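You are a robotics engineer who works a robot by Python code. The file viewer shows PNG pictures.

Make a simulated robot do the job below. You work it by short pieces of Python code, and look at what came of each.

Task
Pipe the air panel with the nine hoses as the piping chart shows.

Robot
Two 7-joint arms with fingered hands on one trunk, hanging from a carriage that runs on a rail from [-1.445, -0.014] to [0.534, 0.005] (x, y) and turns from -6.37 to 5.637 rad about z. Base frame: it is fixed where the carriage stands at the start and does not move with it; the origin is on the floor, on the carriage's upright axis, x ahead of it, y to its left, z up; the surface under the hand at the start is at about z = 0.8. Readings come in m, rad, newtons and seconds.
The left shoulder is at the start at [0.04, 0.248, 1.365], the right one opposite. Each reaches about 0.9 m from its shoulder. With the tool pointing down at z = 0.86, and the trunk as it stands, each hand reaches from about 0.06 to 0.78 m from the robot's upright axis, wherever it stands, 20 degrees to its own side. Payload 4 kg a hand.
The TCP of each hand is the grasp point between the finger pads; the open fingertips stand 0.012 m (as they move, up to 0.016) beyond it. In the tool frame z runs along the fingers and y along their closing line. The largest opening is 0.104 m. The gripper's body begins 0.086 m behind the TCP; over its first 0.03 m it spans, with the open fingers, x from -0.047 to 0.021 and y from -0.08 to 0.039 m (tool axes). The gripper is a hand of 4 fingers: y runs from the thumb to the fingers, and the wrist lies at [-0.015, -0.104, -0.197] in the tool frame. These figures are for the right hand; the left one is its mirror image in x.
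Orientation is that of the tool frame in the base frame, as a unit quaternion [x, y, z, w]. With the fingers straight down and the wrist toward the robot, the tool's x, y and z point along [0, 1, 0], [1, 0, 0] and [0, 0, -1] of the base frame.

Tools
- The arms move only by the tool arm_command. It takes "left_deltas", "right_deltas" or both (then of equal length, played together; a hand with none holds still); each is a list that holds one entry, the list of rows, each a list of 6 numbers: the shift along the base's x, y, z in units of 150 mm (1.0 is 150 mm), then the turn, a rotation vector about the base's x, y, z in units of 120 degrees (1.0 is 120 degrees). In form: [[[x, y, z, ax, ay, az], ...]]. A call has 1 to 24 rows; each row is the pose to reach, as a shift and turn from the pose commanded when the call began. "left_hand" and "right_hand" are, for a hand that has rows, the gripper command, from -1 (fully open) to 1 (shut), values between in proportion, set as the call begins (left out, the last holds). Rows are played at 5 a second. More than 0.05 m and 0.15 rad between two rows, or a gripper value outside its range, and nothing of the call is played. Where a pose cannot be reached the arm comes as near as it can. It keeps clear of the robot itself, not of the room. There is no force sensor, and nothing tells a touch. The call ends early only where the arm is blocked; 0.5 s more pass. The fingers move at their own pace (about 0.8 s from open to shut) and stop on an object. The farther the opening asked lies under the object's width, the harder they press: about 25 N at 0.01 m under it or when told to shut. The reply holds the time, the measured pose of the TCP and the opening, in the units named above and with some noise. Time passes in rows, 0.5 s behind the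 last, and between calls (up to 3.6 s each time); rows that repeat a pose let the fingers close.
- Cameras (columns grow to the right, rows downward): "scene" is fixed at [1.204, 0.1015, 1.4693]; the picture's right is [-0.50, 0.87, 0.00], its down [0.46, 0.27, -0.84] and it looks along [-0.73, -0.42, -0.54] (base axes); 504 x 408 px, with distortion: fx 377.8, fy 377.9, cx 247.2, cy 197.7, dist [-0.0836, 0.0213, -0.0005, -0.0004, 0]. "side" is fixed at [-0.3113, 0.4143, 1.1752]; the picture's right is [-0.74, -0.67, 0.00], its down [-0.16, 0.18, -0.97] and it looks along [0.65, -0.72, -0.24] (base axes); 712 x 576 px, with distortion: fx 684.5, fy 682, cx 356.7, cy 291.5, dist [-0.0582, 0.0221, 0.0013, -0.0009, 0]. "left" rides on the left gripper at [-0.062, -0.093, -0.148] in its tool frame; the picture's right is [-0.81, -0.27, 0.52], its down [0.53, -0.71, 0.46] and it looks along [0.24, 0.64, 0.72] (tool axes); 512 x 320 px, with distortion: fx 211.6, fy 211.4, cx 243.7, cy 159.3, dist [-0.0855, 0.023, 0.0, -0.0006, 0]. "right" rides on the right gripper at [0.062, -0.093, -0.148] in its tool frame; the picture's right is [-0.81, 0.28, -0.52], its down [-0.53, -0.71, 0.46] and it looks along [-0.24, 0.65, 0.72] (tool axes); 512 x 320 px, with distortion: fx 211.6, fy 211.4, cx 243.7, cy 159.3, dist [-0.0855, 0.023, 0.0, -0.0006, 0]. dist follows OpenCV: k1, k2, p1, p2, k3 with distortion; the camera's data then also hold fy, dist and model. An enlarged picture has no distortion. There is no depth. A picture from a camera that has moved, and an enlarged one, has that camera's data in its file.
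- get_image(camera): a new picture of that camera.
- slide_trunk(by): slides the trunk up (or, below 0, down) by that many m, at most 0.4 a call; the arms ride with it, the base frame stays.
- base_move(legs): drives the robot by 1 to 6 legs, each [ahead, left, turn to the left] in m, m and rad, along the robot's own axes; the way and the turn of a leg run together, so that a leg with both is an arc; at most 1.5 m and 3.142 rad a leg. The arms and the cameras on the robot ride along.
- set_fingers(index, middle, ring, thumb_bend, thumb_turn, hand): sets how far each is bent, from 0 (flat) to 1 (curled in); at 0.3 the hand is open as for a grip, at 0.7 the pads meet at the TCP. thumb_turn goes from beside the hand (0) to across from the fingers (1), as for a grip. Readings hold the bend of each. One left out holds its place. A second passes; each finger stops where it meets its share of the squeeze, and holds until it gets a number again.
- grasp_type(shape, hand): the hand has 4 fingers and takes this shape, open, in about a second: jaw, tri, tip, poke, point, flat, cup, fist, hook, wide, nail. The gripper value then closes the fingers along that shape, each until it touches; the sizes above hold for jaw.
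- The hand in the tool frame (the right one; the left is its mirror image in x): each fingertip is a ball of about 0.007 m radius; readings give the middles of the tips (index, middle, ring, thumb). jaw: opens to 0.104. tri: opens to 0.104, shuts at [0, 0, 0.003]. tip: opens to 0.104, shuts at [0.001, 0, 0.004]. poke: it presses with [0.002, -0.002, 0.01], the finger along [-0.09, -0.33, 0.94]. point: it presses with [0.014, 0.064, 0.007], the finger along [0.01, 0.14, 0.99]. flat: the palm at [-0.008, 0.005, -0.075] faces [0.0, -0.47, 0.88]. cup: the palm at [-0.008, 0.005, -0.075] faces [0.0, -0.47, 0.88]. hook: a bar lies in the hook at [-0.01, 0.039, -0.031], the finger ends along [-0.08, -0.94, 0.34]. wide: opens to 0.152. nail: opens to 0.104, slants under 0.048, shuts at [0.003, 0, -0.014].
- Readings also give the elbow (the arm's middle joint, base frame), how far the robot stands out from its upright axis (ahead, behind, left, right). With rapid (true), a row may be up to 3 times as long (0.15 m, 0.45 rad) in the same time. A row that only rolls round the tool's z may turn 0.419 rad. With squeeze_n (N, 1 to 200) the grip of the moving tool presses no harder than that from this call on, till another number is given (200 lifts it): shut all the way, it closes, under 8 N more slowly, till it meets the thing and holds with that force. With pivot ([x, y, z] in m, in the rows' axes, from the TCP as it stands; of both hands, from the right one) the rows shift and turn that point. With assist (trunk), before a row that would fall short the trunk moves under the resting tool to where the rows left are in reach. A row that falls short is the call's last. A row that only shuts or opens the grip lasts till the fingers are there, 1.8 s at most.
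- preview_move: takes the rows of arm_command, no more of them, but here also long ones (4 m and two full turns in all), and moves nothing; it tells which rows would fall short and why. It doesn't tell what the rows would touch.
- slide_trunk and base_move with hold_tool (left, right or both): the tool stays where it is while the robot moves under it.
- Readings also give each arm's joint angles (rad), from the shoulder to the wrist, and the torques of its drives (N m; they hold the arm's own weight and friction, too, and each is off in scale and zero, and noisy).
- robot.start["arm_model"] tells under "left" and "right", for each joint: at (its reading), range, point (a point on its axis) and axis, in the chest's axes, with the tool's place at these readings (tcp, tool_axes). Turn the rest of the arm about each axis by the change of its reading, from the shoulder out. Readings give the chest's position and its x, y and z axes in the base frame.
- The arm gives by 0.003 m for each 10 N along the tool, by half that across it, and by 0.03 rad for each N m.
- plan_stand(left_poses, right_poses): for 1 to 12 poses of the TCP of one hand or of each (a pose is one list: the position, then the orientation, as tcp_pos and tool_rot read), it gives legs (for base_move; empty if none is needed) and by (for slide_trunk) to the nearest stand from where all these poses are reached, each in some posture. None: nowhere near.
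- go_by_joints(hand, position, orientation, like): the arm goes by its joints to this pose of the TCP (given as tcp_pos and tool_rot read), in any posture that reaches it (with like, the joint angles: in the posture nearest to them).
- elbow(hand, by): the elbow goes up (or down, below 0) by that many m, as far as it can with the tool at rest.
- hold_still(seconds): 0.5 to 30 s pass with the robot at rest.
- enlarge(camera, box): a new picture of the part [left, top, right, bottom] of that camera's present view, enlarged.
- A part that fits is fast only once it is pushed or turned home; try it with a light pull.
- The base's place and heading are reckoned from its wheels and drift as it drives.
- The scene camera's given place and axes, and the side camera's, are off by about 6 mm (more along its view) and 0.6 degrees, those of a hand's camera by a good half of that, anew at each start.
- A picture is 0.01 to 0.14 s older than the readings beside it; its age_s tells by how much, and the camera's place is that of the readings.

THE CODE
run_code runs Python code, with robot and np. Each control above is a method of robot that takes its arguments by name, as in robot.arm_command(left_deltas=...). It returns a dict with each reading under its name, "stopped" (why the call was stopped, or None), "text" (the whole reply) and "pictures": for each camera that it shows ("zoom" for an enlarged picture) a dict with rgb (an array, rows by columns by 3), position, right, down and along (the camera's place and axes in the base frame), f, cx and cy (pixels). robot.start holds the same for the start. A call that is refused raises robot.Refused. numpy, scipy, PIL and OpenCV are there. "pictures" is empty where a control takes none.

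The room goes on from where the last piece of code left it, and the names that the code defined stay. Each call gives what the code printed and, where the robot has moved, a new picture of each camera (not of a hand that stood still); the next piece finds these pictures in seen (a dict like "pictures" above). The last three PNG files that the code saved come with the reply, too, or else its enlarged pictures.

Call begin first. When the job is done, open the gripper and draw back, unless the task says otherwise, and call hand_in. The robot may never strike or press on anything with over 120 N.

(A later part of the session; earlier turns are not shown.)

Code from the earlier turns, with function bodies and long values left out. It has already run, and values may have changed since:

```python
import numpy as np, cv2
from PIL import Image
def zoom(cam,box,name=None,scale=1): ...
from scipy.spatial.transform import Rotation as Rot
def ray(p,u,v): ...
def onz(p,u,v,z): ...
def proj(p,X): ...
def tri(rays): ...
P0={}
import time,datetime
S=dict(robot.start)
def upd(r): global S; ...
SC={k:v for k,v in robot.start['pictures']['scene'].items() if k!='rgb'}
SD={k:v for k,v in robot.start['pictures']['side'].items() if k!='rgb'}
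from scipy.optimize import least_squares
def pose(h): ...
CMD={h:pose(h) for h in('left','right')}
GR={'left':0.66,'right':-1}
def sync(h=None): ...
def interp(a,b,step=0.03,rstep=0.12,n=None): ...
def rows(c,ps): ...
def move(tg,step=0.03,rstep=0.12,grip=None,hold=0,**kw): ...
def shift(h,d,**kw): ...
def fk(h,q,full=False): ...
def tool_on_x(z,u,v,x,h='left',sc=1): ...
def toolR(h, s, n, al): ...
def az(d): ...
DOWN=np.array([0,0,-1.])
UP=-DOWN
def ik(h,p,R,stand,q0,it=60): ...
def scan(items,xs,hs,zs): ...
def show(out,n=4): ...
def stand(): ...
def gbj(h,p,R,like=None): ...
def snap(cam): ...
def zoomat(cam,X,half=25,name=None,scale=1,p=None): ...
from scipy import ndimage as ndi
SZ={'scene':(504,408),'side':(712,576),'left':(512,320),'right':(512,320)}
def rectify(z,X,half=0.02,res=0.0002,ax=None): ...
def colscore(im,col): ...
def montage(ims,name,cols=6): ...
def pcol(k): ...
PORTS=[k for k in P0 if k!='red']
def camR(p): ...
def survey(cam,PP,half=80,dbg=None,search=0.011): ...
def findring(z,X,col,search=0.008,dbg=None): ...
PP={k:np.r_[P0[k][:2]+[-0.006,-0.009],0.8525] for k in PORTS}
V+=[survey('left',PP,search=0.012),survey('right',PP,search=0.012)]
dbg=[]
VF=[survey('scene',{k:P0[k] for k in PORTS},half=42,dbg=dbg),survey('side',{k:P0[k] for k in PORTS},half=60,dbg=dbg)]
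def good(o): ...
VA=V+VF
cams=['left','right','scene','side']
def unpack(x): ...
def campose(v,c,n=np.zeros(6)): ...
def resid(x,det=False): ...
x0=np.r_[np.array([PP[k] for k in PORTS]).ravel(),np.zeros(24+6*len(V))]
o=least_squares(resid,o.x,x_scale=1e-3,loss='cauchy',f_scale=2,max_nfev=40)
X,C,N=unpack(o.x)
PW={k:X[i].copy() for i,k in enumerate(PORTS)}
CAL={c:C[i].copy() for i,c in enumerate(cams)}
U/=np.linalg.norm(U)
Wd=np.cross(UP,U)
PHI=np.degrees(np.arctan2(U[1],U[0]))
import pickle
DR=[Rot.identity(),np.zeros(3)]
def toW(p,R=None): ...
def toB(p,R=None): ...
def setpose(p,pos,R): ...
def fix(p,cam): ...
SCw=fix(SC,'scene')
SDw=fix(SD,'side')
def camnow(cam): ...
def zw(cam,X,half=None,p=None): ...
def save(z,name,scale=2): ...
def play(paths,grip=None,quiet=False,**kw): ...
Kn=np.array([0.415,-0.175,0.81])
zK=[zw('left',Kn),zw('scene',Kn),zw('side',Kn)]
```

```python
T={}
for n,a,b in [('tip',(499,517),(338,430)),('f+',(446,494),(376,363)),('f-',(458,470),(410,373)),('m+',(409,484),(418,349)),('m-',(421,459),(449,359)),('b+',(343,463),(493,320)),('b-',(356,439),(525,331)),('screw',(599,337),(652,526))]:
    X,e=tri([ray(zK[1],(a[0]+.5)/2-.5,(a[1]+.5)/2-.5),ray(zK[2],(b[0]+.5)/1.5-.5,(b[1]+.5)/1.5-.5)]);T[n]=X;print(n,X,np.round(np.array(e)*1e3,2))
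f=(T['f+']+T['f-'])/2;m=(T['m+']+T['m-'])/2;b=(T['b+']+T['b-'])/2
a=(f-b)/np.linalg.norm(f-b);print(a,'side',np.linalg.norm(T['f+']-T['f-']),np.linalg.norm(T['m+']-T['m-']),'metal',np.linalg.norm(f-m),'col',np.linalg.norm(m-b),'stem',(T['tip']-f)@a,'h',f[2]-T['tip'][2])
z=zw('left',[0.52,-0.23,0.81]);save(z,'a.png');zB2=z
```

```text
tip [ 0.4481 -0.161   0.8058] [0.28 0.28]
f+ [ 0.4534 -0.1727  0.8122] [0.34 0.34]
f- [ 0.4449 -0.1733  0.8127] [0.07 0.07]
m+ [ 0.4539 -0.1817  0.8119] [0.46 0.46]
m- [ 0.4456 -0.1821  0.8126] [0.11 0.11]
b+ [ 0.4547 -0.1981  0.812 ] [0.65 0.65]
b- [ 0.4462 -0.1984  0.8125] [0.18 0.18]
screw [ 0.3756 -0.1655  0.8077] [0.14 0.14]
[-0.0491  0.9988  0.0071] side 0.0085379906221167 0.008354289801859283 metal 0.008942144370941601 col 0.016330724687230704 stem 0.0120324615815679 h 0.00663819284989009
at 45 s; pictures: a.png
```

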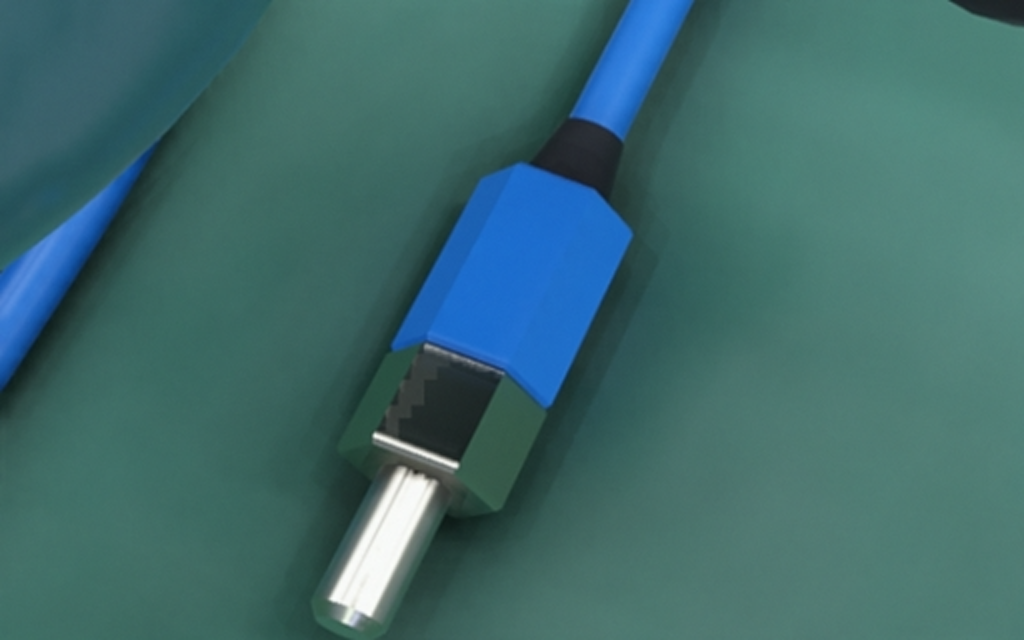

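```python
ZT=0.798
LP=('left',np.array([0.413,-0.19,0.81]),toolR('left',(0,1,0),UP,50))
RP=('right',np.array([0.447,-0.465,0.81]),toolR('right',(0,-1,0),UP,50))
LI=('left',PW['AIR']+[0,0,0.02],toolR('left',DOWN,az(10),50))
RI=('right',PW['P']+[0,0,0.02],toolR('right',DOWN,az(190),50))
for nm,it in [('LP',[LP]),('RP',[RP]),('all',[LP,RP,LI,RI]),('LP LI',[LP,LI]),('RP RI',[RP,RI])]:
    print(nm);show(scan(it,[-0.1,0,0.1,0.2,0.3],[-60,-45,-30,-15,0],[1.3,1.38,1.46]),3)
```

```text
LP
0.42 -0.1 -60 1.46 [([0.3, 0.0, -0.2, 0.8, -0.7, -1.5, 1.2], [0.2, -0.03, 1.16])]
0.34 -0.1 -60 1.38 [([0.2, -0.1, -0.0, 1.2, -0.9, -1.6, 0.9], [0.16, 0.0, 1.07])]
0.33 0 -60 1.46 [([0.2, -0.1, -0.3, 0.9, -0.8, -1.7, 1.3], [0.25, -0.01, 1.15])]
RP
0.96 -0.1 0 1.3 [([0.1, 0.6, -0.4, 1.5, -0.2, -1.0, 0.3], [0.0, -0.43, 1.03])]
0.93 0 0 1.38 [([-0.1, 0.6, -0.4, 1.6, -0.4, -0.9, 0.6], [0.03, -0.43, 1.11])]
0.91 -0.1 0 1.38 [([0.2, 0.5, -0.4, 1.3, -0.4, -0.9, 0.5], [0.02, -0.4, 1.1])]
all
0.23 0 -45 1.38 [([0.3, -0.2, -0.5, 1.0, -0.8, -1.8, 1.1], [0.23, 0.02, 1.08]), ([0.7, -0.0, -1.2, 0.7, -0.3, -0.6, 0.4], [0.03, -0.33, 1.14]), ([0.5, 0.1, -0.7, 0.9, 1.5, -0.9, -0.4], [0.35, 0.04, 1.11]), ([-0.3, 0.2, -0.3, 1.8, -0.3, -0.4, 1.5], [-0.23, -0.18, 1.07])]
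0.15 0 -45 1.3 [([0.2, -0.3, -0.4, 1.3, -1.0, -1.9, 0.8], [0.19, 0.03, 1.0]), ([0.7, 0.1, -1.1, 1.1, -0.2, -0.9, 0.2], [0.0, -0.36, 1.06]), ([0.5, 0.3, -0.8, 1.3, 1.4, -0.9, -0.1], [0.38, 0.06, 1.04]), ([-0.3, 0.3, -0.4, 2.0, -0.3, -0.7, 1.5], [-0.25, -0.21, 0.99])]
0.14 0 -60 1.3 [([-0.0, -0.2, -0.1, 1.6, -1.1, -1.8, 0.8], [0.18, 0.02, 0.99]), ([0.8, -0.3, -1.4, 0.7, -0.1, -0.7, 0.2], [0.02, -0.3, 1.1]), ([0.3, 0.5, -0.5, 1.5, 1.4, -0.9, 0.0], [0.41, 0.07, 1.02]), ([-0.1, 0.2, -0.6, 1.9, -0.2, -0.7, 1.5], [-0.24, -0.19, 0.98])]
LP LI
0.34 -0.1 -60 1.38 [([0.2, -0.1, -0.0, 1.2, -0.9, -1.6, 0.9], [0.16, 0.0, 1.07]), ([0.4, 0.4, -0.3, 1.0, 1.6, -1.0, -0.5], [0.3, 0.01, 1.11])]
0.33 0 -60 1.46 [([0.2, -0.1, -0.3, 0.9, -0.8, -1.7, 1.3], [0.25, -0.01, 1.15]), ([0.3, 0.2, -0.4, 0.9, 1.6, -0.8, -0.6], [0.35, 0.01, 1.17])]
0.33 -0.1 -45 1.38 [([0.5, -0.1, -0.5, 0.8, -0.7, -1.7, 1.1], [0.19, 0.0, 1.1]), ([0.8, 0.0, -0.5, 0.4, 1.6, -1.1, -0.7], [0.27, -0.04, 1.17])]
RP RI
0.65 0.3 -60 1.46 [([0.1, 0.3, -0.9, 1.3, -0.6, -0.4, 0.2], [0.06, -0.25, 1.15]), ([-0.5, 0.8, -0.4, 1.7, 0.8, 0.2, 0.8], [-0.13, -0.18, 1.23])]
0.57 0.2 -60 1.38 [([0.3, 0.3, -1.0, 1.4, -0.3, -0.6, 0.1], [0.01, -0.29, 1.08]), ([-0.5, 0.5, -0.3, 1.9, 0.4, -0.3, 1.0], [-0.18, -0.13, 1.11])]
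0.56 0.1 -45 1.38 [([0.4, 0.2, -1.0, 1.3, -0.4, -0.7, 0.3], [0.01, -0.34, 1.09]), ([-0.6, 0.2, -0.2, 2.0, -0.1, -0.3, 1.3], [-0.2, -0.15, 1.1])]
at 45 s; pictures: none, as the robot has not moved
```

```python
def chestpose(h,off,al=30,nazi=None):
    x,hd,z=stand();sg=1 if h=='left' else -1
    Rb=Rot.from_euler('z',hd,degrees=True)
    return np.array([x,0,z])+Rb.apply([off[0],sg*off[1],off[2]]),toolR(h,DOWN,az(hd+sg*90),al)
def goto(x=None,hd=None,z=None,hold=None):
    kw={'hold_tool':hold} if hold else {}
    x0,h0,z0=stand();legs=[]
    keep={h:CMD[h] for h in CMD}
    if z is not None and z-z0>0.008: r=upd(robot.slide_trunk(by=float(z-z0),**kw))
    if x is not None and abs(x-x0)>0.005:
        d=Rot.from_euler('z',-h0,degrees=True).apply([x-x0,0.0096*(x-x0),0]);legs.append([float(d[0]),float(d[1]),0.])
    if hd is not None and abs(hd-h0)>0.5: legs.append([0.,0.,float(np.radians(hd-h0))])
    if legs:
        r=upd(robot.base_move(legs=legs,**kw))
        extra=[(k,v) for k,v in r.items() if k not in robot.start and 'joints allow' not in k]
        if r['stopped'] or extra: print('!! base',r['stopped'],extra)
    if z is not None and z-z0<-0.008: r=upd(robot.slide_trunk(by=float(z-z0),**kw))
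    sync();print('stand',np.round(stand(),4),S['robot x, y, heading'])
def survey_w(cam,keys,search=0.008,half=80,dbg=None):
    # ring observations; camera pose is the calibrated reading (not drift corrected)
    p=camnow(cam);W,H=SZ[cam];hh=half*H/W
    uv={k:proj(p,PW[k]) for k in keys if (PW[k]-p['position'])@p['along']>0.05 and (PW[k]-p['position'])@p['along']>0.5*np.linalg.norm(PW[k]-p['position'])}
    todo=[k for k in uv if 12<uv[k][0]<W-12 and 12<uv[k][1]<H-12];obs=[];zs=[]
    while todo and len(zs)<3:
        best=None
        for k in todo:
            for dx in(-0.6,0,0.6):
                for dy in(-0.5,0,0.5):
                    c=np.clip(uv[k]+[dx*half,dy*hh],[half,hh],[W-half,H-hh])
                    ins=[j for j in todo if abs(uv[j][0]-c[0])<half-11 and abs(uv[j][1]-c[1])<hh-11]
                    if best is None or len(ins)>len(best[1]): best=(c,ins)
        c,ins=best
        if not ins: break
        z=fix(zoom(cam,[c[0]-half,c[1]-hh,c[0]+half,c[1]+hh]),cam);zs.append(z)
        for k in ins:
            todo.remove(k);Y,q,a,_=findring(z,PW[k],pcol(k),search,dbg)
            if q>0.78 and a<0.7: d=Y-z['position'];obs.append((k,PW[k],z['position'],d/np.linalg.norm(d)))
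    return obs
FREE=list(PORTS)
def relocal(cams=('left','right'),search=0.012,apply=True):
    obs=sum([survey_w(c,FREE,search) for c in cams],[])
    if len(obs)<3: print('too few',len(obs));return
    X=np.array([o[1] for o in obs]);O=np.array([o[2] for o in obs]);D=np.array([o[3] for o in obs]);c=O.mean(0)
    def f(x,d=False):
        R=Rot.from_rotvec([0,0,x[3]]);e=np.cross(X-(R.apply(O-c)+c+x[:3]),R.apply(D))
        return e if d else np.r_[e.ravel()/0.0004,x[2]/0.0007,x[3]/0.01]
    o=least_squares(f,np.zeros(4),x_scale=1e-3,loss='soft_l1');x=o.x;R=Rot.from_rotvec([0,0,x[3]])
    print('reloc n',len(obs),'shift mm',np.round(x[:3]*1e3,2),'yaw',round(np.degrees(x[3]),3),'res',np.round(np.median(np.linalg.norm(f(x,True),axis=1))*1e3,2))
    if apply:
        DR[1]=R.apply(DR[1]-c)+c+x[:3];DR[0]=R*DR[0];DR[1][2]=np.clip(DR[1][2],-0.001,0.001)
shift('left',[0,-0.03,0.1])
for h in('left','right'): gbj(h,*chestpose(h,(0.42,0.22,-0.36)))
goto(0.0,-50)
relocal()
```

```text
left at [ 0.4691 -0.2993  0.9995] err mm [-0.9  0.7 -0.5] deg [-0.3  -0.02 -0.13] open 0.0165
left ik [-0.2905  0.9911 -0.1407  2.2435  0.8177 -0.7814  0.814 ] 2.0014830212433605e-16 0.2697346192967367 [ 0.6677 -0.0188  1.2279]
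None [0.3688, -0.4207, 1.0502] [-0.298, 1.0, -0.14, 2.241, 0.817, -0.766, 0.817] [0.6694, -0.0178, 1.2311]
right ik [-0.2901  0.9909 -0.1415  2.2433  0.8174 -0.7815  0.8141] 1.8619006149354548e-16 0.2700103774040534 [-0.3671 -0.0128  1.2284]
None [-0.0716, -0.4193, 1.0509] [-0.284, 0.984, -0.145, 2.244, 0.813, -0.787, 0.815] [-0.3686, -0.0144, 1.2254]
stand [  0.0035 -49.9083   1.4103] [0.004, -0.001, -0.867]
reloc n 20 shift mm [-0.65  0.33  0.4 ] yaw -0.004 res 0.35
at 56 s; pictures: scene, right, left, side, 139_zoom.png, 140_zoom.png, 141_zoom.png
```

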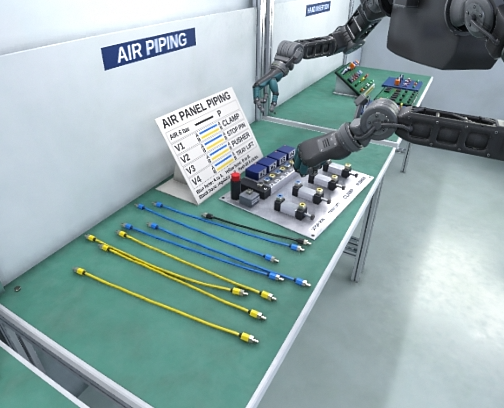

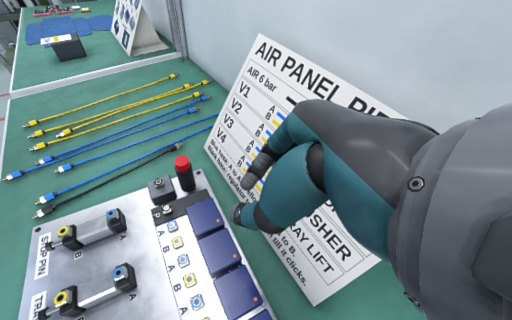

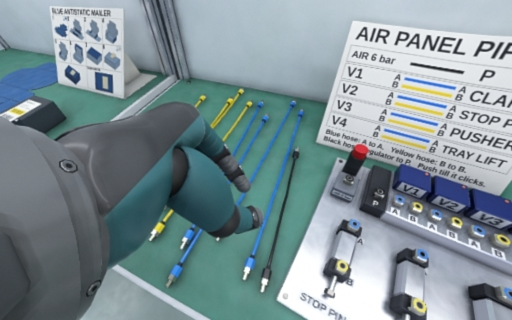

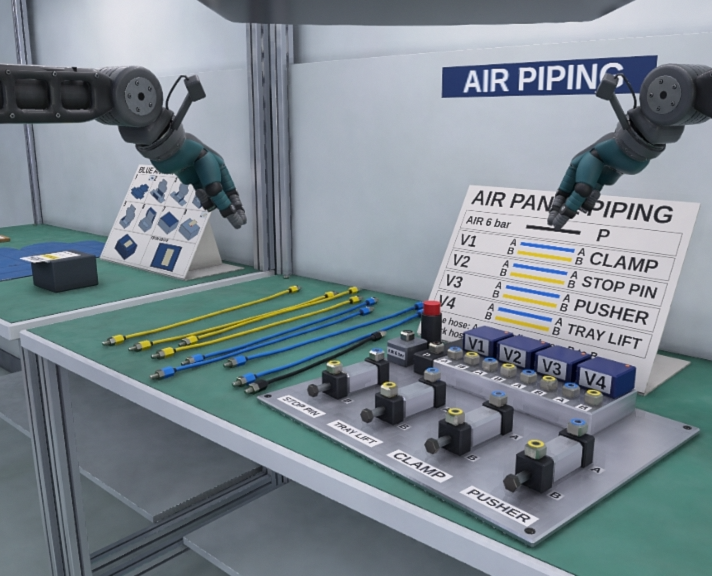

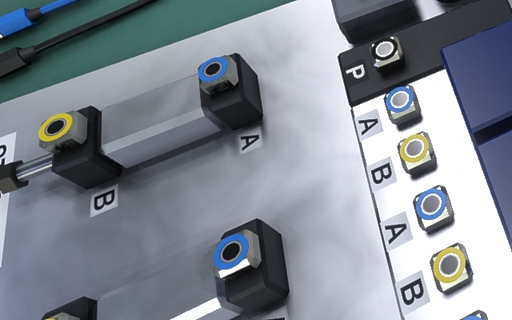

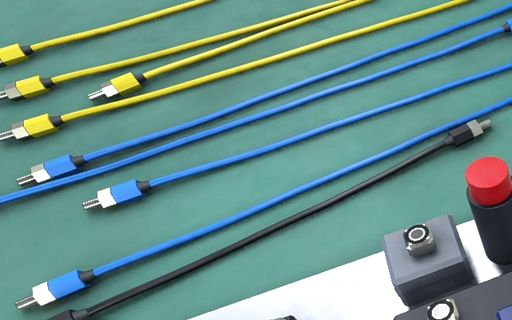

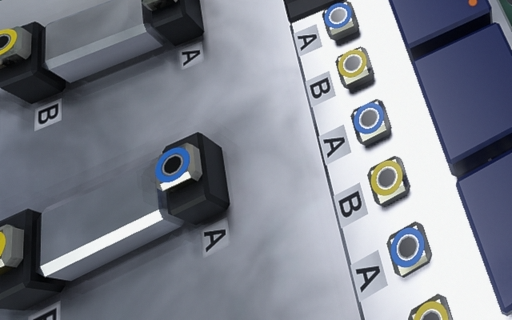

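```python
HR=0.0085;HL=0.026;ML=0.009;SL=0.012;SR=0.0035
def _mk():
    P=[];T=[];N1=[];N2=[];Wt=[]
    v=lambda k:np.array([np.cos(k*np.pi/3),np.sin(k*np.pi/3),0]);Z=np.array([0,0,1.])
    for k in range(6):
        for z in np.linspace(-HL+0.0015,-0.0015,9):
            P.append(HR*v(k)+z*Z);T.append(Z);N1.append(v(k-.5));N2.append(v(k+.5));Wt.append(1)
        for t in(0.2,0.5,0.8):
            for z,n2 in((0,Z),(-ML,v(k+.5)),(-HL,-Z)):
                P.append(HR*(v(k)*(1-t)+v(k+1)*t)+z*Z);T.append(v(k+2));N1.append(v(k+.5));N2.append(n2);Wt.append(1)
    return [np.array(a,float) for a in(P,T,N1,N2,Wt)]
HP,HT,HN1,HN2,HW=_mk()
HEXN=np.array([[np.cos((k+.5)*np.pi/3),np.sin((k+.5)*np.pi/3),0] for k in range(6)]+[[0,0,1],[0,0,-1]]);HEXD=np.array([HR*np.cos(np.pi/6)]*6+[0,HL])
def samples(cl):
    # cl: camera position in the plug frames (n,3) -> points, tangents, visibility in plug frame
    n=len(cl);d=cl[:,None,:]-HP[None];d/=np.linalg.norm(d,axis=2,keepdims=True)
    vis=((d*HN1).sum(2)>0.08)|((d*HN2).sum(2)>0.08)
    e=cl*[1,1,0];e/=np.linalg.norm(e,axis=1,keepdims=True);s=np.cross([0,0,1.],e);Z=np.array([0,0,1.])
    P=[];T=[]
    for sg in(-1,1):
        for z in np.linspace(0.001,SL-0.0015,7): P.append(sg*SR*s+z*Z);T.append(np.tile(Z,(n,1)))
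        for z,r in((-0.028,0.0043),(-0.030,0.0039),(-0.032,0.0035)): P.append(sg*r*s+z*Z);T.append(Z+sg*s*0.2)
    cz=cl[:,2:]/np.linalg.norm(cl,axis=1,keepdims=True);side=np.where(cz>0,-1.,1.);st=np.abs(cz)>0.7
    for a in np.radians([-55,-28,0,28,55]):
        rr=np.where(st,SR,SR-0.001);zz=np.where(st,SL-0.001,SL)
        P.append(rr*(np.cos(a)*side*e+np.sin(a)*s)+zz*Z);T.append(-np.sin(a)*side*e+np.cos(a)*s)
    P=np.stack(P,1);T=np.stack(T,1);D=cl[:,None,:]-P
    num=HEXD-P@HEXN.T;den=D@HEXN.T;t=num/np.where(np.abs(den)<1e-9,1e-9,den)
    t0=np.where(den<0,t,0).max(2);t1=np.where(den>0,t,1).min(2)
    return np.concatenate([np.broadcast_to(HP,(n,)+HP.shape),P],1),np.concatenate([np.broadcast_to(HT,(n,)+HT.shape),T],1),np.concatenate([vis,~(t0<t1)],1)
def handcaps(h,tp=None,tips=None):
    p,R=tp if tp is not None else toW(*pose(h));m=np.array([-1,1,1]) if h=='left' else np.ones(3)
    tips=np.array(tips if tips is not None else S[h+'_fingertips'])*m;i,t=tips[0],tips[3];di=i[1]-0.016;dt=t[1]+0.016
    I=[i,[0.002,0.024+di*0.85,-0.012],[0.005,0.030+di*0.6,-0.034],[0.010,0.028,-0.078]];Tb=[t,[0,-0.025+dt*0.8,-0.019],[0.003,-0.036+dt*0.5,-0.05],[0.005,-0.03,-0.095]]
    M=[tips[1],[-0.01,0.008,-0.033],[-0.01,0.033,-0.030],[-0.008,0.034,-0.078]];Rg=[tips[2],[-0.028,-0.003,-0.042],[-0.030,0.023,-0.037],[-0.030,0.028,-0.083]]
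    C=[]
    for ch,rs in((I,(.007,.008,.009)),(Tb,(.0075,.010,.016)),(M,(.007,.008,.009)),(Rg,(.007,.008,.009))):
        for k in range(3): C.append((ch[k],ch[k+1],rs[k]))
    C+=[([0.006,0.025,-0.083],[0.0,-0.05,-0.125],0.017),([-0.03,0.025,-0.087],[-0.028,-0.05,-0.125],0.017),([-0.012,0.028,-0.085],[-0.015,-0.05,-0.125],0.017),([-0.015,-0.075,-0.158],[-0.015,-0.104,-0.197],0.045)]
    return [(p+R.apply(np.array(a)*m),p+R.apply(np.array(b)*m),r) for a,b,r in C]
def occmask(z,caps,X,grow=0.001):
    M=np.zeros(z['rgb'].shape[:2],np.uint8);dX=np.linalg.norm(X-z['position'])
    for a,b,r in caps:
        for t in np.linspace(0,1,12):
            c=a+(b-a)*t;dep=(c-z['position'])@z['along']
            if dep<0.06 or np.linalg.norm(c-z['position'])>dX+0.003: continue
            u=proj(z,c)
            if np.abs(u).max()<3000: cv2.circle(M,(int(u[0]),int(u[1])),int((r+grow)*z['f']/dep*np.linalg.norm(c-z['position'])/dep),1,-1)
    return M>0
def prep(z,X,caps=()):
    lab=cv2.cvtColor(z['rgb'],cv2.COLOR_RGB2LAB).astype(np.float32)*[1,1.6,1.6];z['G']={};z['mm']=z['f']/((X-z['position'])@z['along'])*1e-3
    for key,s in((0,max(1.0,0.55*z['mm'])),(1,max(0.8,0.16*z['mm']))):
        gx=ndi.gaussian_filter(lab,(s,s,0),order=(0,1,0))*s*2.5;gy=ndi.gaussian_filter(lab,(s,s,0),order=(1,0,0))*s*2.5
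        z['G'][key]=np.stack([(gx*gx).sum(2),(gx*gy).sum(2),(gy*gy).sum(2)],2).astype(np.float32)
    z['occ']=occmask(z,caps,X)
def edgepts(z,p,M):
    cl=np.einsum('nji,nj->ni',M,z['position']-p);P,T,vis=samples(cl)
    C=np.stack([z['right'],z['down'],z['along']]);A=C@M
    Pc=np.einsum('nij,nkj->nki',A,P)+((p-z['position'])@C.T)[:,None];Tc=np.einsum('nij,nkj->nki',A,T)
    xy=Pc[...,:2]/Pc[...,2:];t=Tc[...,:2]-xy*Tc[...,2:];ln=np.linalg.norm(t,axis=2);t/=ln[...,None]+1e-9
    return xy*z['f']+[z['cx'],z['cy']],np.stack([-t[...,1],t[...,0]],2),vis,ln
def score(zs,p,M,lev):
    tot=0
    for z in zs:
        uv,nr,vis,ln=edgepts(z,p,M);H,W=z['occ'].shape
        i=np.clip(np.rint(uv[...,0]).astype(int),0,W-1);j=np.clip(np.rint(uv[...,1]).astype(int),0,H-1)
        ok=vis&(i>0)&(i<W-1)&(j>0)&(j<H-1)&~z['occ'][j,i];G=z['G'][lev][j,i]
        gn=G[...,0]*nr[...,0]**2+2*G[...,1]*nr[...,0]*nr[...,1]+G[...,2]*nr[...,1]**2;gt=G[...,0]+G[...,2]-gn
        g=np.sqrt(np.maximum(gn,0))-np.sqrt(np.maximum(gt,0));g=np.maximum(g,0)
        tot=tot+(ok*ln*(g/(g+25)-0.12)).sum(1)*z.get('w',1)
    return tot
def axisR(s,ref=(0,0,1)):
    s=np.array(s,float)/np.linalg.norm(s);x=np.cross(ref,s)
    if np.linalg.norm(x)<0.2: x=np.cross((0,1,0),s)
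    x/=np.linalg.norm(x);return Rot.from_matrix(np.stack([x,np.cross(s,x),s],1))
def fitplug(zs,p0,R0,sig,caps=(),prior=None,N=1500,runs=3,seed=0):
    # p0: shoulder point, R0 plug frame; sig: mm,mm,mm,deg,deg,deg in plug frame; turns are about the middle of the body
    rng=np.random.default_rng(seed);c0=p0+R0.apply([0,0,-0.012])
    for z in zs: prep(z,c0,caps)
    sg=np.array(sig,float)*[1e-3,1e-3,1e-3,np.pi/180,np.pi/180,np.pi/180]
    def toP(x):
        M=(R0*Rot.from_rotvec(x[:,3:]*[1,1,0])*Rot.from_rotvec(x[:,3:]*[0,0,1])).as_matrix();return c0+R0.apply(x[:,:3])+M[:,:,2]*0.012,M
    def f(x,lev):
        p,M=toP(x);s=score(zs,p,M,lev)-0.15*((x/sg)**2).sum(1)
        return s-prior(p,M) if prior else s
    x=rng.normal(size=(N*4,6))*sg;s=f(x,0);best=[]
    for it in range(5):
        el=x[np.argsort(-s)[:60]];x=np.r_[el,el[rng.integers(0,60,N)]+rng.normal(size=(N,6))*np.minimum(sg,[.004,.004,.004,.2,.2,.4])*0.3*0.75**it];s=f(x,0)
    for it in range(9):
        k=30 if it<3 else 12;el=x[np.argsort(-s)[:k]];x=np.r_[el,el[rng.integers(0,k,N//3)]+rng.normal(size=(N//3,6))*np.minimum(sg,[.003,.003,.003,.15,.15,.4])*0.16*0.75**it];s=f(x,1)
    p,M=toP(x[np.argsort(-s)[:6]].mean(0)[None]);return p[0],Rot.from_matrix(M[0]),[round(float(score([z],p,M,1)[0]),1) for z in zs]
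def overlay(z,p,R,size=420,span=0.032,extra=()):
    c=proj(z,p+R.apply([0,0,-0.008]));mm=z['f']/((p-z['position'])@z['along']);k=size/(2*span*mm)
    A=np.array([[k,0,size/2-k*c[0]],[0,k,size/2-k*c[1]]]);im=cv2.warpAffine(z['rgb'],A,(size,size),flags=cv2.INTER_CUBIC)
    uv,nr,vis,ln=edgepts(z,p[None],R.as_matrix()[None]);H,W=z['rgb'].shape[:2]
    for u,v in zip(uv[0],vis[0]):
        if v:
            oc='occ' in z and 0<=u[0]<W-1 and 0<=u[1]<H-1 and z['occ'][int(u[1]),int(u[0])]
            w=A@np.r_[u,1];cv2.circle(im,(int(w[0]*8),int(w[1]*8)),10,(0,255,255) if oc else (255,0,0),-1,cv2.LINE_AA,3)
    for X in extra:
        w=A@np.r_[proj(z,X),1];cv2.drawMarker(im,(int(w[0]),int(w[1])),(255,0,255),cv2.MARKER_CROSS,9,1)
    cv2.putText(im,z.get('cam',''),(4,16),0,0.55,(255,0,255),1);return im
def ontable(tip,s,cams=('scene','side','left','right'),sig=(4,0.7,4,2,5,4)):
    R=axisR(s);p=np.r_[tip[:2],ZT+0.0074]-R.apply([0,0,SL]);zs=[]
    for c in cams:
        cp=camnow(c);u=proj(cp,p)
        if 10<u[0]<SZ[c][0]-10 and 10<u[1]<SZ[c][1]-10 and (p-cp['position'])@cp['along']>0: zs.append(zw(c,p,p=cp))
    p,R,sc=fitplug(zs,p,R,sig,handcaps('left')+handcaps('right'))
    print('plug',p,'axis',R.as_matrix()[:,2],'x',R.as_matrix()[:,0],sc);return p,R,[overlay(z,p,R) for z in zs]
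t0=time.time()
Kn=ontable((0.4135,-0.155),(-0.05,1,0));Kf=ontable((0.449,-0.498),(0.1,-1,0))
montage(Kn[2]+Kf[2],'a.png',4);print(time.time()-t0)
```

```text
plug [ 0.4145 -0.1676  0.8054] axis [-0.1024  0.9947  0.006 ] x [-0.9945 -0.1022 -0.0221] [27.7, 9.9, 17.7, 27.1]
plug [ 0.4469 -0.4953  0.8055] axis [ 0.0916 -0.9957 -0.0108] x [0.9957 0.0914 0.0116] [23.5, 15.1, 15.4, 24.2]
22.31817317008972
at 56 s; pictures: a.png
```

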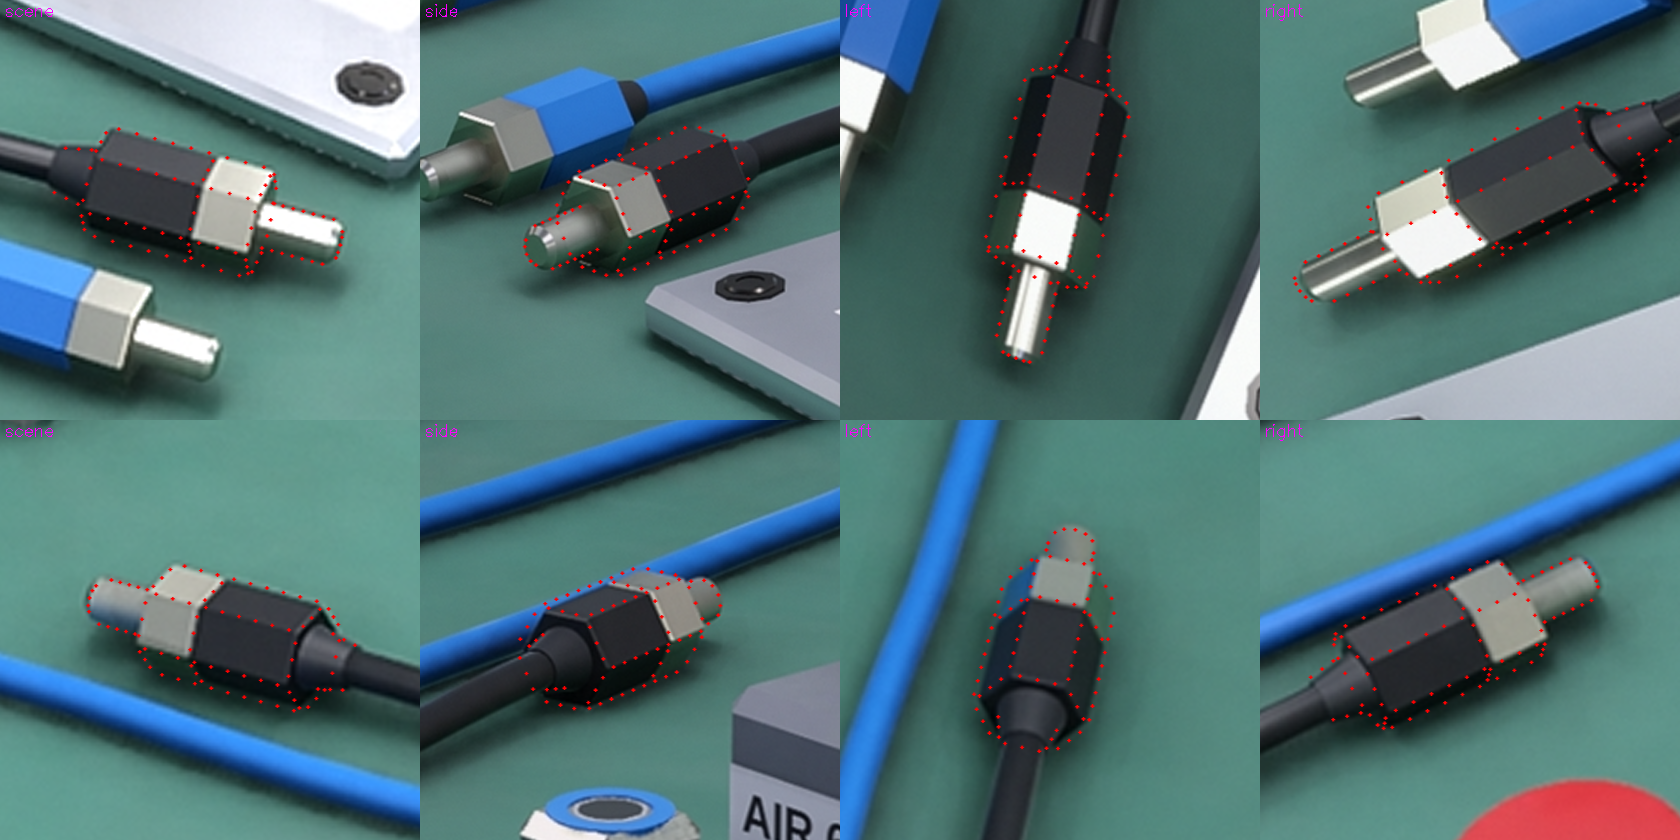

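```python
def setdims(hr,hl,ml,sl,sr):
    global HR,HL,ML,SL,SR,HP,HT,HN1,HN2,HW,HEXD
    HR,HL,ML,SL,SR=hr,hl,ml,sl,sr;HP,HT,HN1,HN2,HW=_mk();HEXD=np.array([HR*np.cos(np.pi/6)]*6+[0,HL])
from scipy.optimize import minimize
zs=[zB2,zK[1],zK[2]]
setdims(0.0081,0.025,0.009,0.012,0.0033)
p,R,sc=fitplug(zs,np.array([0.522,-0.214,0.8054]),axisR((0,1,0)),(4,1,4,2,5,4));print(p,sc)
d=np.array([8.1,25,9,12,3.3])
for z in zs:
    def f(x):
        setdims(*(x[:5]*1e-3));return -score([z],(p+x[5:8]*1e-3)[None],(R*Rot.from_rotvec(x[8:]*0.02)).as_matrix()[None],1)[0]+0.5*(x[5:]**2).sum()
    rng=np.random.default_rng(0);m=np.r_[d,np.zeros(6)];s=np.r_[0.25,0.6,0.5,0.5,0.2,np.ones(6)*0.3]
    for it in range(14):
        x=m+s*rng.normal(size=(160,11));v=np.array([f(a) for a in x]);e=x[np.argsort(v)[:20]];m=e.mean(0);s=0.5*s+0.5*e.std(0)
    print(z['cam'],np.round(m,2),f(m))
setdims(*(d*1e-3))
montage([overlay(z,p,R,600) for z in zs],'a.png',3)
```

```text
[ 0.523  -0.2156  0.8043] [22.4, 31.0, 2.9]
left [ 8.04 25.91  8.83 11.49  2.41 -0.02 -0.01  0.32 -0.05 -0.34 -0.  ] -32.905314042515876
scene [ 8.05 25.57  8.78 11.04  2.43 -0.19  0.12 -0.06 -0.28  0.64 -0.01] -37.92911564606495
side [ 8.05 25.37  8.41 11.88  3.69  1.11  0.92  0.96 -0.41 -0.64 -0.2 ] -23.41648204950444
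at 56 s; pictures: a.png
```

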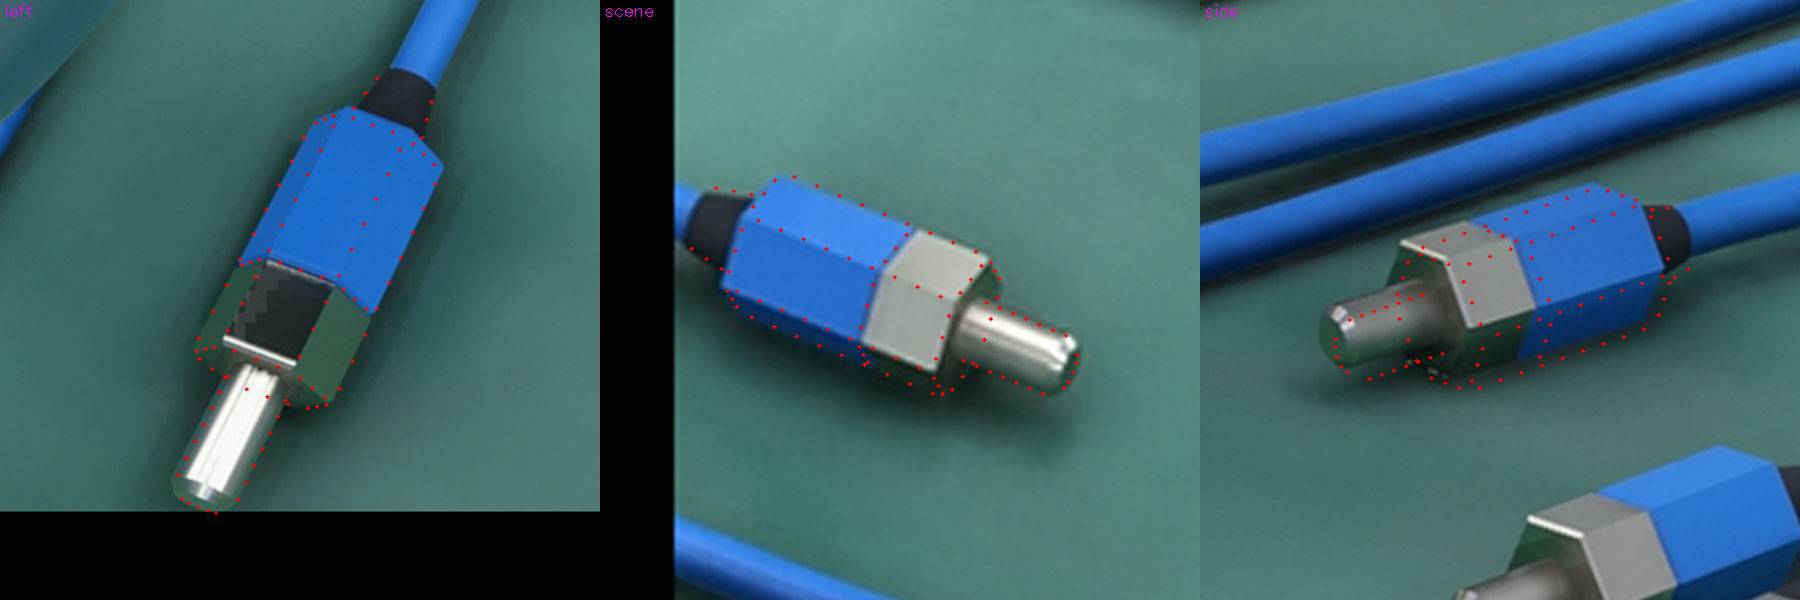

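```python
setdims(0.00808,0.026,0.009,0.012,0.0035)
def score(zs,p,M,lev,off=None):
    tot=0
    for n,z in enumerate(zs):
        uv,nr,vis,ln=edgepts(z,p,M);H,W=z['occ'].shape
        if off is not None: uv=uv+off[:,None,2*n:2*n+2]*z['mm']
        i=np.clip(np.rint(uv[...,0]).astype(int),0,W-1);j=np.clip(np.rint(uv[...,1]).astype(int),0,H-1)
        ok=vis&(i>0)&(i<W-1)&(j>0)&(j<H-1)&~z['occ'][j,i]
        if lev==0: G=z['G'][lev][j,i]
        else: G=cv2.remap(z['G'][lev],uv[...,0].astype(np.float32),uv[...,1].astype(np.float32),cv2.INTER_LINEAR)
        gn=G[...,0]*nr[...,0]**2+2*G[...,1]*nr[...,0]*nr[...,1]+G[...,2]*nr[...,1]**2;gt=G[...,0]+G[...,2]-gn
        g=np.sqrt(np.maximum(gn,0))-np.sqrt(np.maximum(gt,0));g=np.maximum(g,0)
        w=np.ones(g.shape[1]);w[len(HP):]=0.6
        tot=tot+(ok*ln*w*(g/(g+18)-0.12)).sum(1)*z.get('w',1)
    return tot
def fitplug(zs,p0,R0,sig,caps=(),prior=None,N=1200,seed=0):
    rng=np.random.default_rng(seed);c0=p0+R0.apply([0,0,-0.012])
    for z in zs: prep(z,c0,caps)
    so=np.repeat([z.get('so',0.7 if z['cam'] in('left','right') else 0.15) for z in zs],2)
    sg=np.r_[np.array(sig,float)*[1e-3,1e-3,1e-3,np.pi/180,np.pi/180,np.pi/180],so];n=len(sg)
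    def toP(x):
        M=(R0*Rot.from_rotvec(x[:,3:6]*[1,1,0])*Rot.from_rotvec(x[:,3:6]*[0,0,1])).as_matrix();return c0+R0.apply(x[:,:3])+M[:,:,2]*0.012,M
    def f(x,lev):
        p,M=toP(x);s=score(zs,p,M,lev,x[:,6:])-0.15*((x/sg)[:,:6]**2).sum(1)-0.6*((x/sg)[:,6:]**2).sum(1)
        return s-prior(p,M) if prior else s
    x=rng.normal(size=(N*4,n))*sg;x[:,6:]=0;s=f(x,0);st=np.minimum(sg,np.r_[.004,.004,.004,.2,.2,.4,so])
    for it in range(5):
        el=x[np.argsort(-s)[:60]];x=np.r_[el,el[rng.integers(0,60,N)]+rng.normal(size=(N,n))*st*0.3*0.8**it];s=f(x,0)
    for lev,its,fl in((0,5,0.08),(1,14,0.07)):
        for it in range(its):
            el=x[np.argsort(-s)[:40]];Cv=np.cov((el/st).T)*1.3+np.eye(n)*(fl*0.75**it)**2
            x=np.r_[el[:8],el[:20].mean(0)+rng.multivariate_normal(np.zeros(n),Cv,N//3)*st];s=f(x,lev)
    xb=x[np.argsort(-s)[:10]].mean(0)[None];p,M=toP(xb)
    for k,z in enumerate(zs): z['off']=xb[0,6+2*k:8+2*k]
    return p[0],Rot.from_matrix(M[0]),[(z['cam'],round(float(score([z],p,M,1,z['off'][None])[0]),1),np.round(z['off'],1).tolist()) for z in zs]
_ov=overlay
def overlay(z,p,R,size=420,span=0.032,extra=()):
    z=dict(z)
    if 'off' in z: z['cx']+=z['off'][0]*z['mm'];z['cy']+=z['off'][1]*z['mm']
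    return _ov(z,p,R,size,span,extra)
def gval(w): return 1-2*w/0.104
GZ=0.0033
def grasp_pose(h,pl,al,back=0.015,dz=0.0012):
    s=pl[1].as_matrix()[:,2].copy();s[2]=0;s/=np.linalg.norm(s);R=toolR(h,s,UP,al)
    G=pl[0]-s*back;G[2]+=dz
    return G-R.apply([0,0,GZ]),R
def mw(tg,**kw): return move({h:toB(*t) for h,t in tg.items()},**kw)
def prev(h,p,R):
    p,R=toB(p,R);ps=interp(CMD[h],(p,R),0.05,0.15)
    if len(ps)>24: ps=interp(CMD[h],(p,R),n=24)
    print(robot.preview_move(**{h+'_deltas':[rows(CMD[h],ps)]})['text'][:500])
gp=grasp_pose('left',Kn,55)
prev('left',gp[0]+[0,0,0.08],gp[1])
```

```text
every row is in reach
left fingertips at the last pose, as now bent (base frame): [[0.431, -0.18, 0.884], [0.414, -0.204, 0.931], [0.41, -0.197, 0.947], [0.398, -0.184, 0.885]]
at 56 s; pictures: scene, side
```

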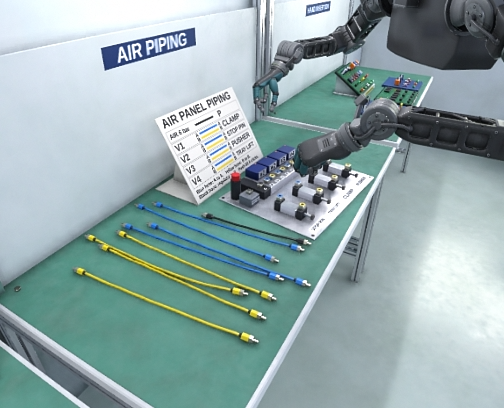

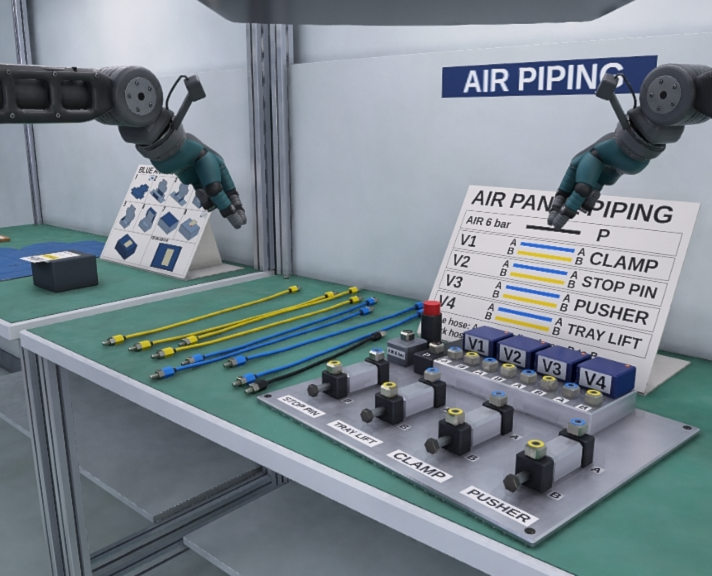

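```python
mw({'left':(gp[0]+[0,0,0.10],gp[1])},grip={'left':gval(0.022)})
mw({'left':(gp[0]+[0,0,0.035],gp[1])},hold=2,step=0.02)
print(S['left_joint angles'],S['left_elbow'],S['left_fingertips'])
a=zw('scene',gp[0]+[-0.04,-0.08,0.07],half=70);b=zw('side',gp[0]+[-0.04,-0.08,0.07],half=130);c=zw('left',gp[0],half=60)
save(a,'a.png');save(b,'b.png',1.4);save(c,'c.png')
```

```text
left at [ 0.4151 -0.1834  0.9074] err mm [-1.8  1.3 -1.5] deg [-0.05 -0.13  0.45] open 0.02
left at [ 0.4169 -0.1836  0.8426] err mm [ 0.   1.1 -1.3] deg [-0.06  0.17  0.04] open 0.02
[0.208, -0.033, -0.532, 1.213, -0.649, -1.873, 1.223] [0.2577, 0.0419, 1.1006] [[0.0003, 0.0168, 0.0041], [0.0098, -0.0036, -0.0475], [0.0249, -0.0071, -0.0559], [0.0002, -0.0187, 0.0031]]
at 60 s; pictures: scene, left, side, a.png, b.png, c.png
```

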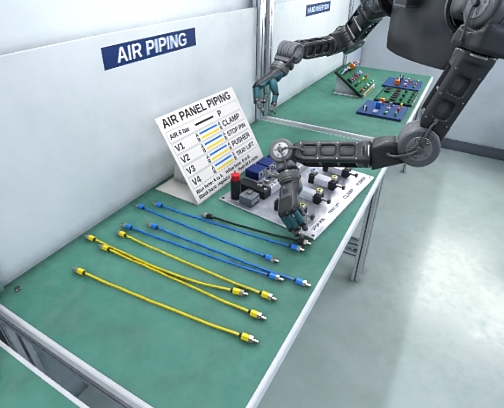

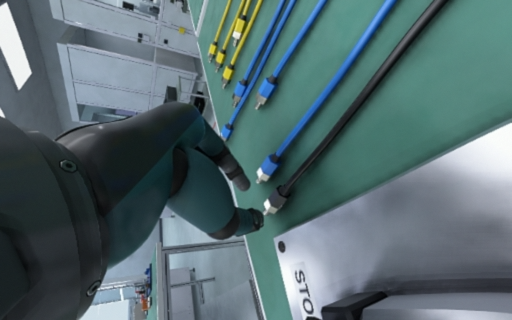

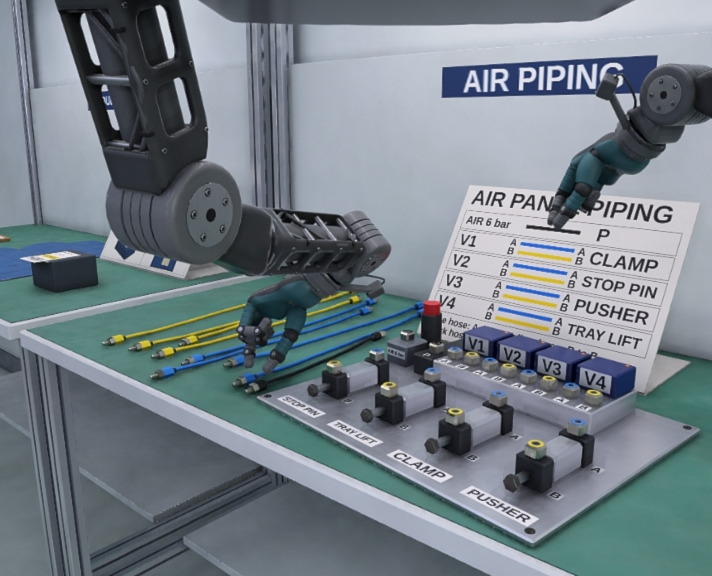

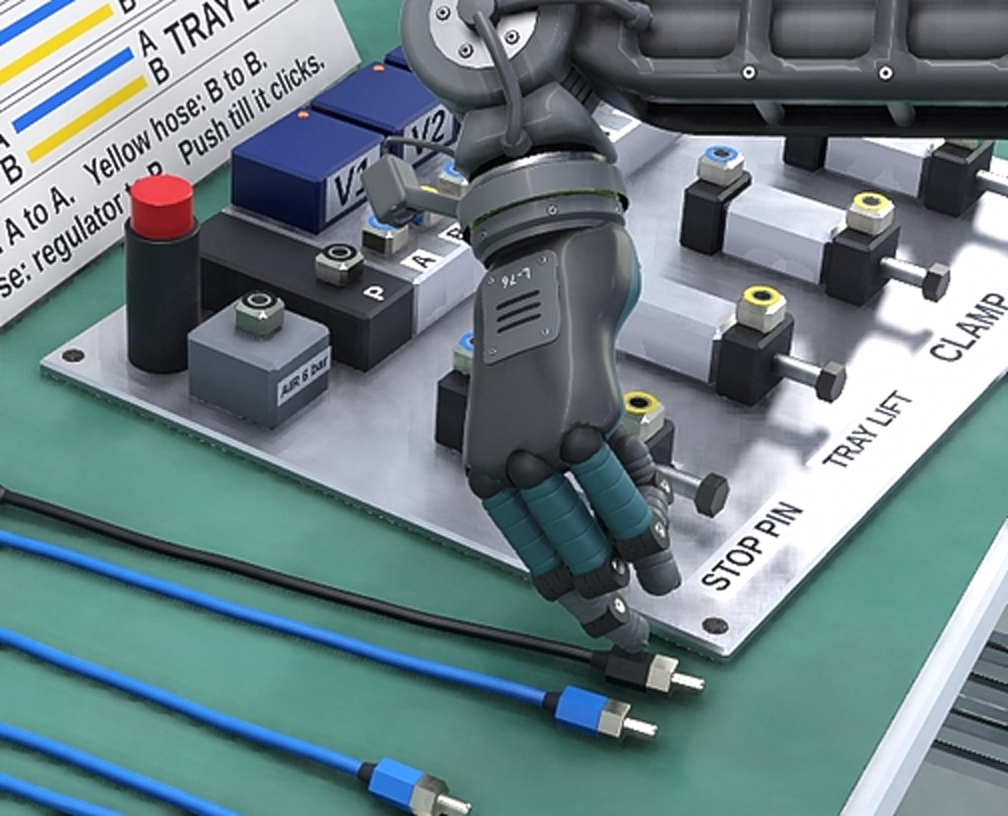

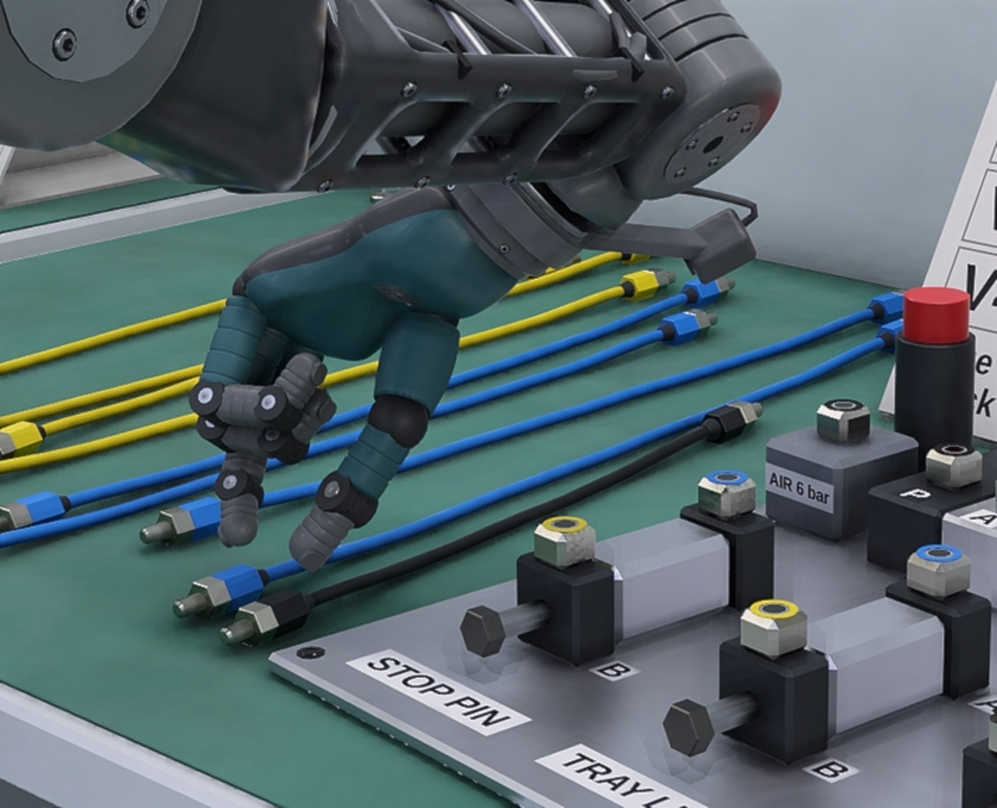

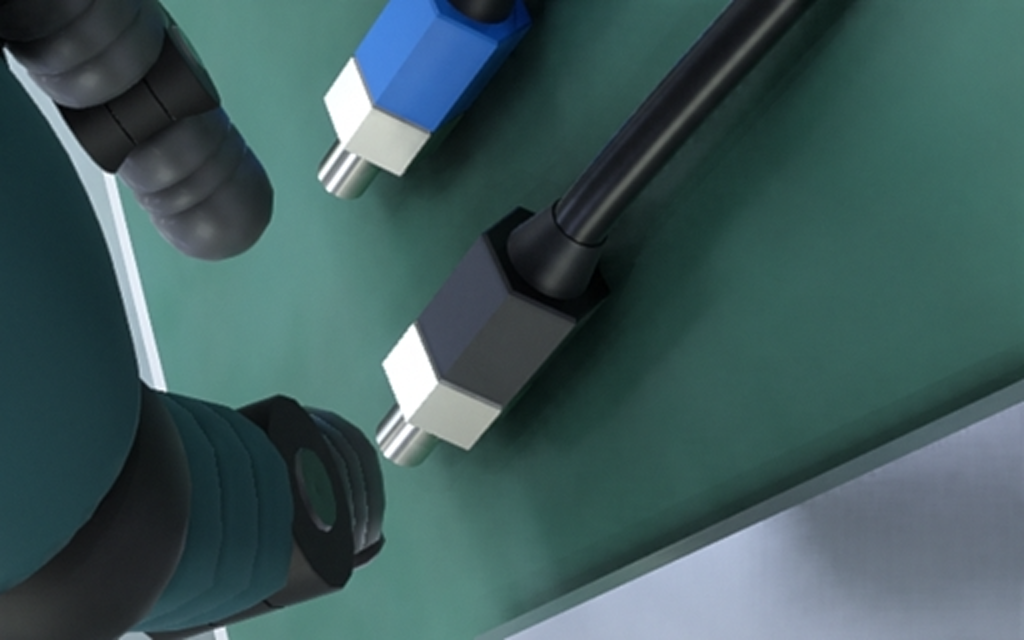

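```python
def wpose(h): return toW(*pose(h))
def servo(h,p,R,n=2,tol=0.0005,**kw):
    # bring the measured pose to the world pose p,R
    p,R=toB(p,R)
    for i in range(n+1):
        pm,Rm=pose(h);e=p-pm;er=(R*Rm.inv()).as_rotvec()
        if i>0 and np.linalg.norm(e)<tol: break
        if np.linalg.norm(CMD[h][0]-pm)>0.004: print('!! offset large',CMD[h][0]-pm);return False
        if not move({h:(CMD[h][0]+e,Rot.from_rotvec(er)*CMD[h][1])},quiet=True,hold=1,**kw): return False
    pm,Rm=pose(h);print(h,'servo err mm',np.round((pm-p)*1e3,1),'deg',np.round(np.degrees((Rm*R.inv()).as_rotvec()),2),'cmd off',np.round((CMD[h][0]-pm)*1e3,1));return True
def tipmid(h):
    t=np.array(S[h+'_fingertips']);return (t[0]+t[3])/2
def refit(pl,cams,sig,own=None,prior=None):
    zs=[]
    for c in cams:
        cp=camnow(c);u=proj(cp,pl[0])
        if 10<u[0]<SZ[c][0]-10 and 10<u[1]<SZ[c][1]-10 and (pl[0]-cp['position'])@cp['along']>0.3*np.linalg.norm(pl[0]-cp['position']): zs.append(zw(c,pl[0]+pl[1].apply([0,0,-0.008]),p=cp))
    if own:
        for z in zs: z['so']=0.05 if z['cam']==own else 0.7
    p,R,sc=fitplug(zs,pl[0],pl[1],sig,handcaps('left')+handcaps('right'),prior)
    print('plug',p,'axis',R.as_matrix()[:,2],sc);return p,R,[overlay(z,p,R) for z in zs],zs
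Kn=refit(Kn,('left','scene','side'),(1.5,1,1.5,1,2,3),own='left')
gp=grasp_pose('left',Kn,55);tm=tipmid('left');gp=(gp[0]-gp[1].apply(tm-[0,0,GZ]),gp[1])
servo('left',gp[0]+[0,0,0.015],gp[1],n=1,step=0.01)
servo('left',gp[0]+[0,0,0.001],gp[1],n=1,step=0.005)
ims=[overlay(zw(c,Kn[0]),Kn[0],Kn[1]) for c in('left','scene','side')]
montage(Kn[2]+ims,'a.png',3);print(S['left_fingertips'],S['left_joint torques'])
```

```text
plug [ 0.4159 -0.1664  0.807 ] axis [-0.0992  0.9951 -0.0007] [('left', 18.9, [-0.0, -0.0]), ('scene', 27.8, [-0.4, 0.0]), ('side', 21.7, [1.4, 1.5])]
left servo err mm [ 0.3 -0.7  0.6] deg [ 0.2   0.02 -0.08] cmd off [ 0.7 -0.8  0.4]
left servo err mm [-1.2  0.6  0.7] deg [-0.09  0.29 -0.17] cmd off [2.3 0.  0.1]
[[0.0003, 0.0168, 0.0041], [0.0098, -0.0036, -0.0475], [0.0249, -0.0071, -0.0559], [0.0, -0.0184, 0.0028]] [8.56, -3.17, 1.61, 6.12, -0.38, -0.41, 0.1]
at 63 s; pictures: scene, left, side, a.png
```

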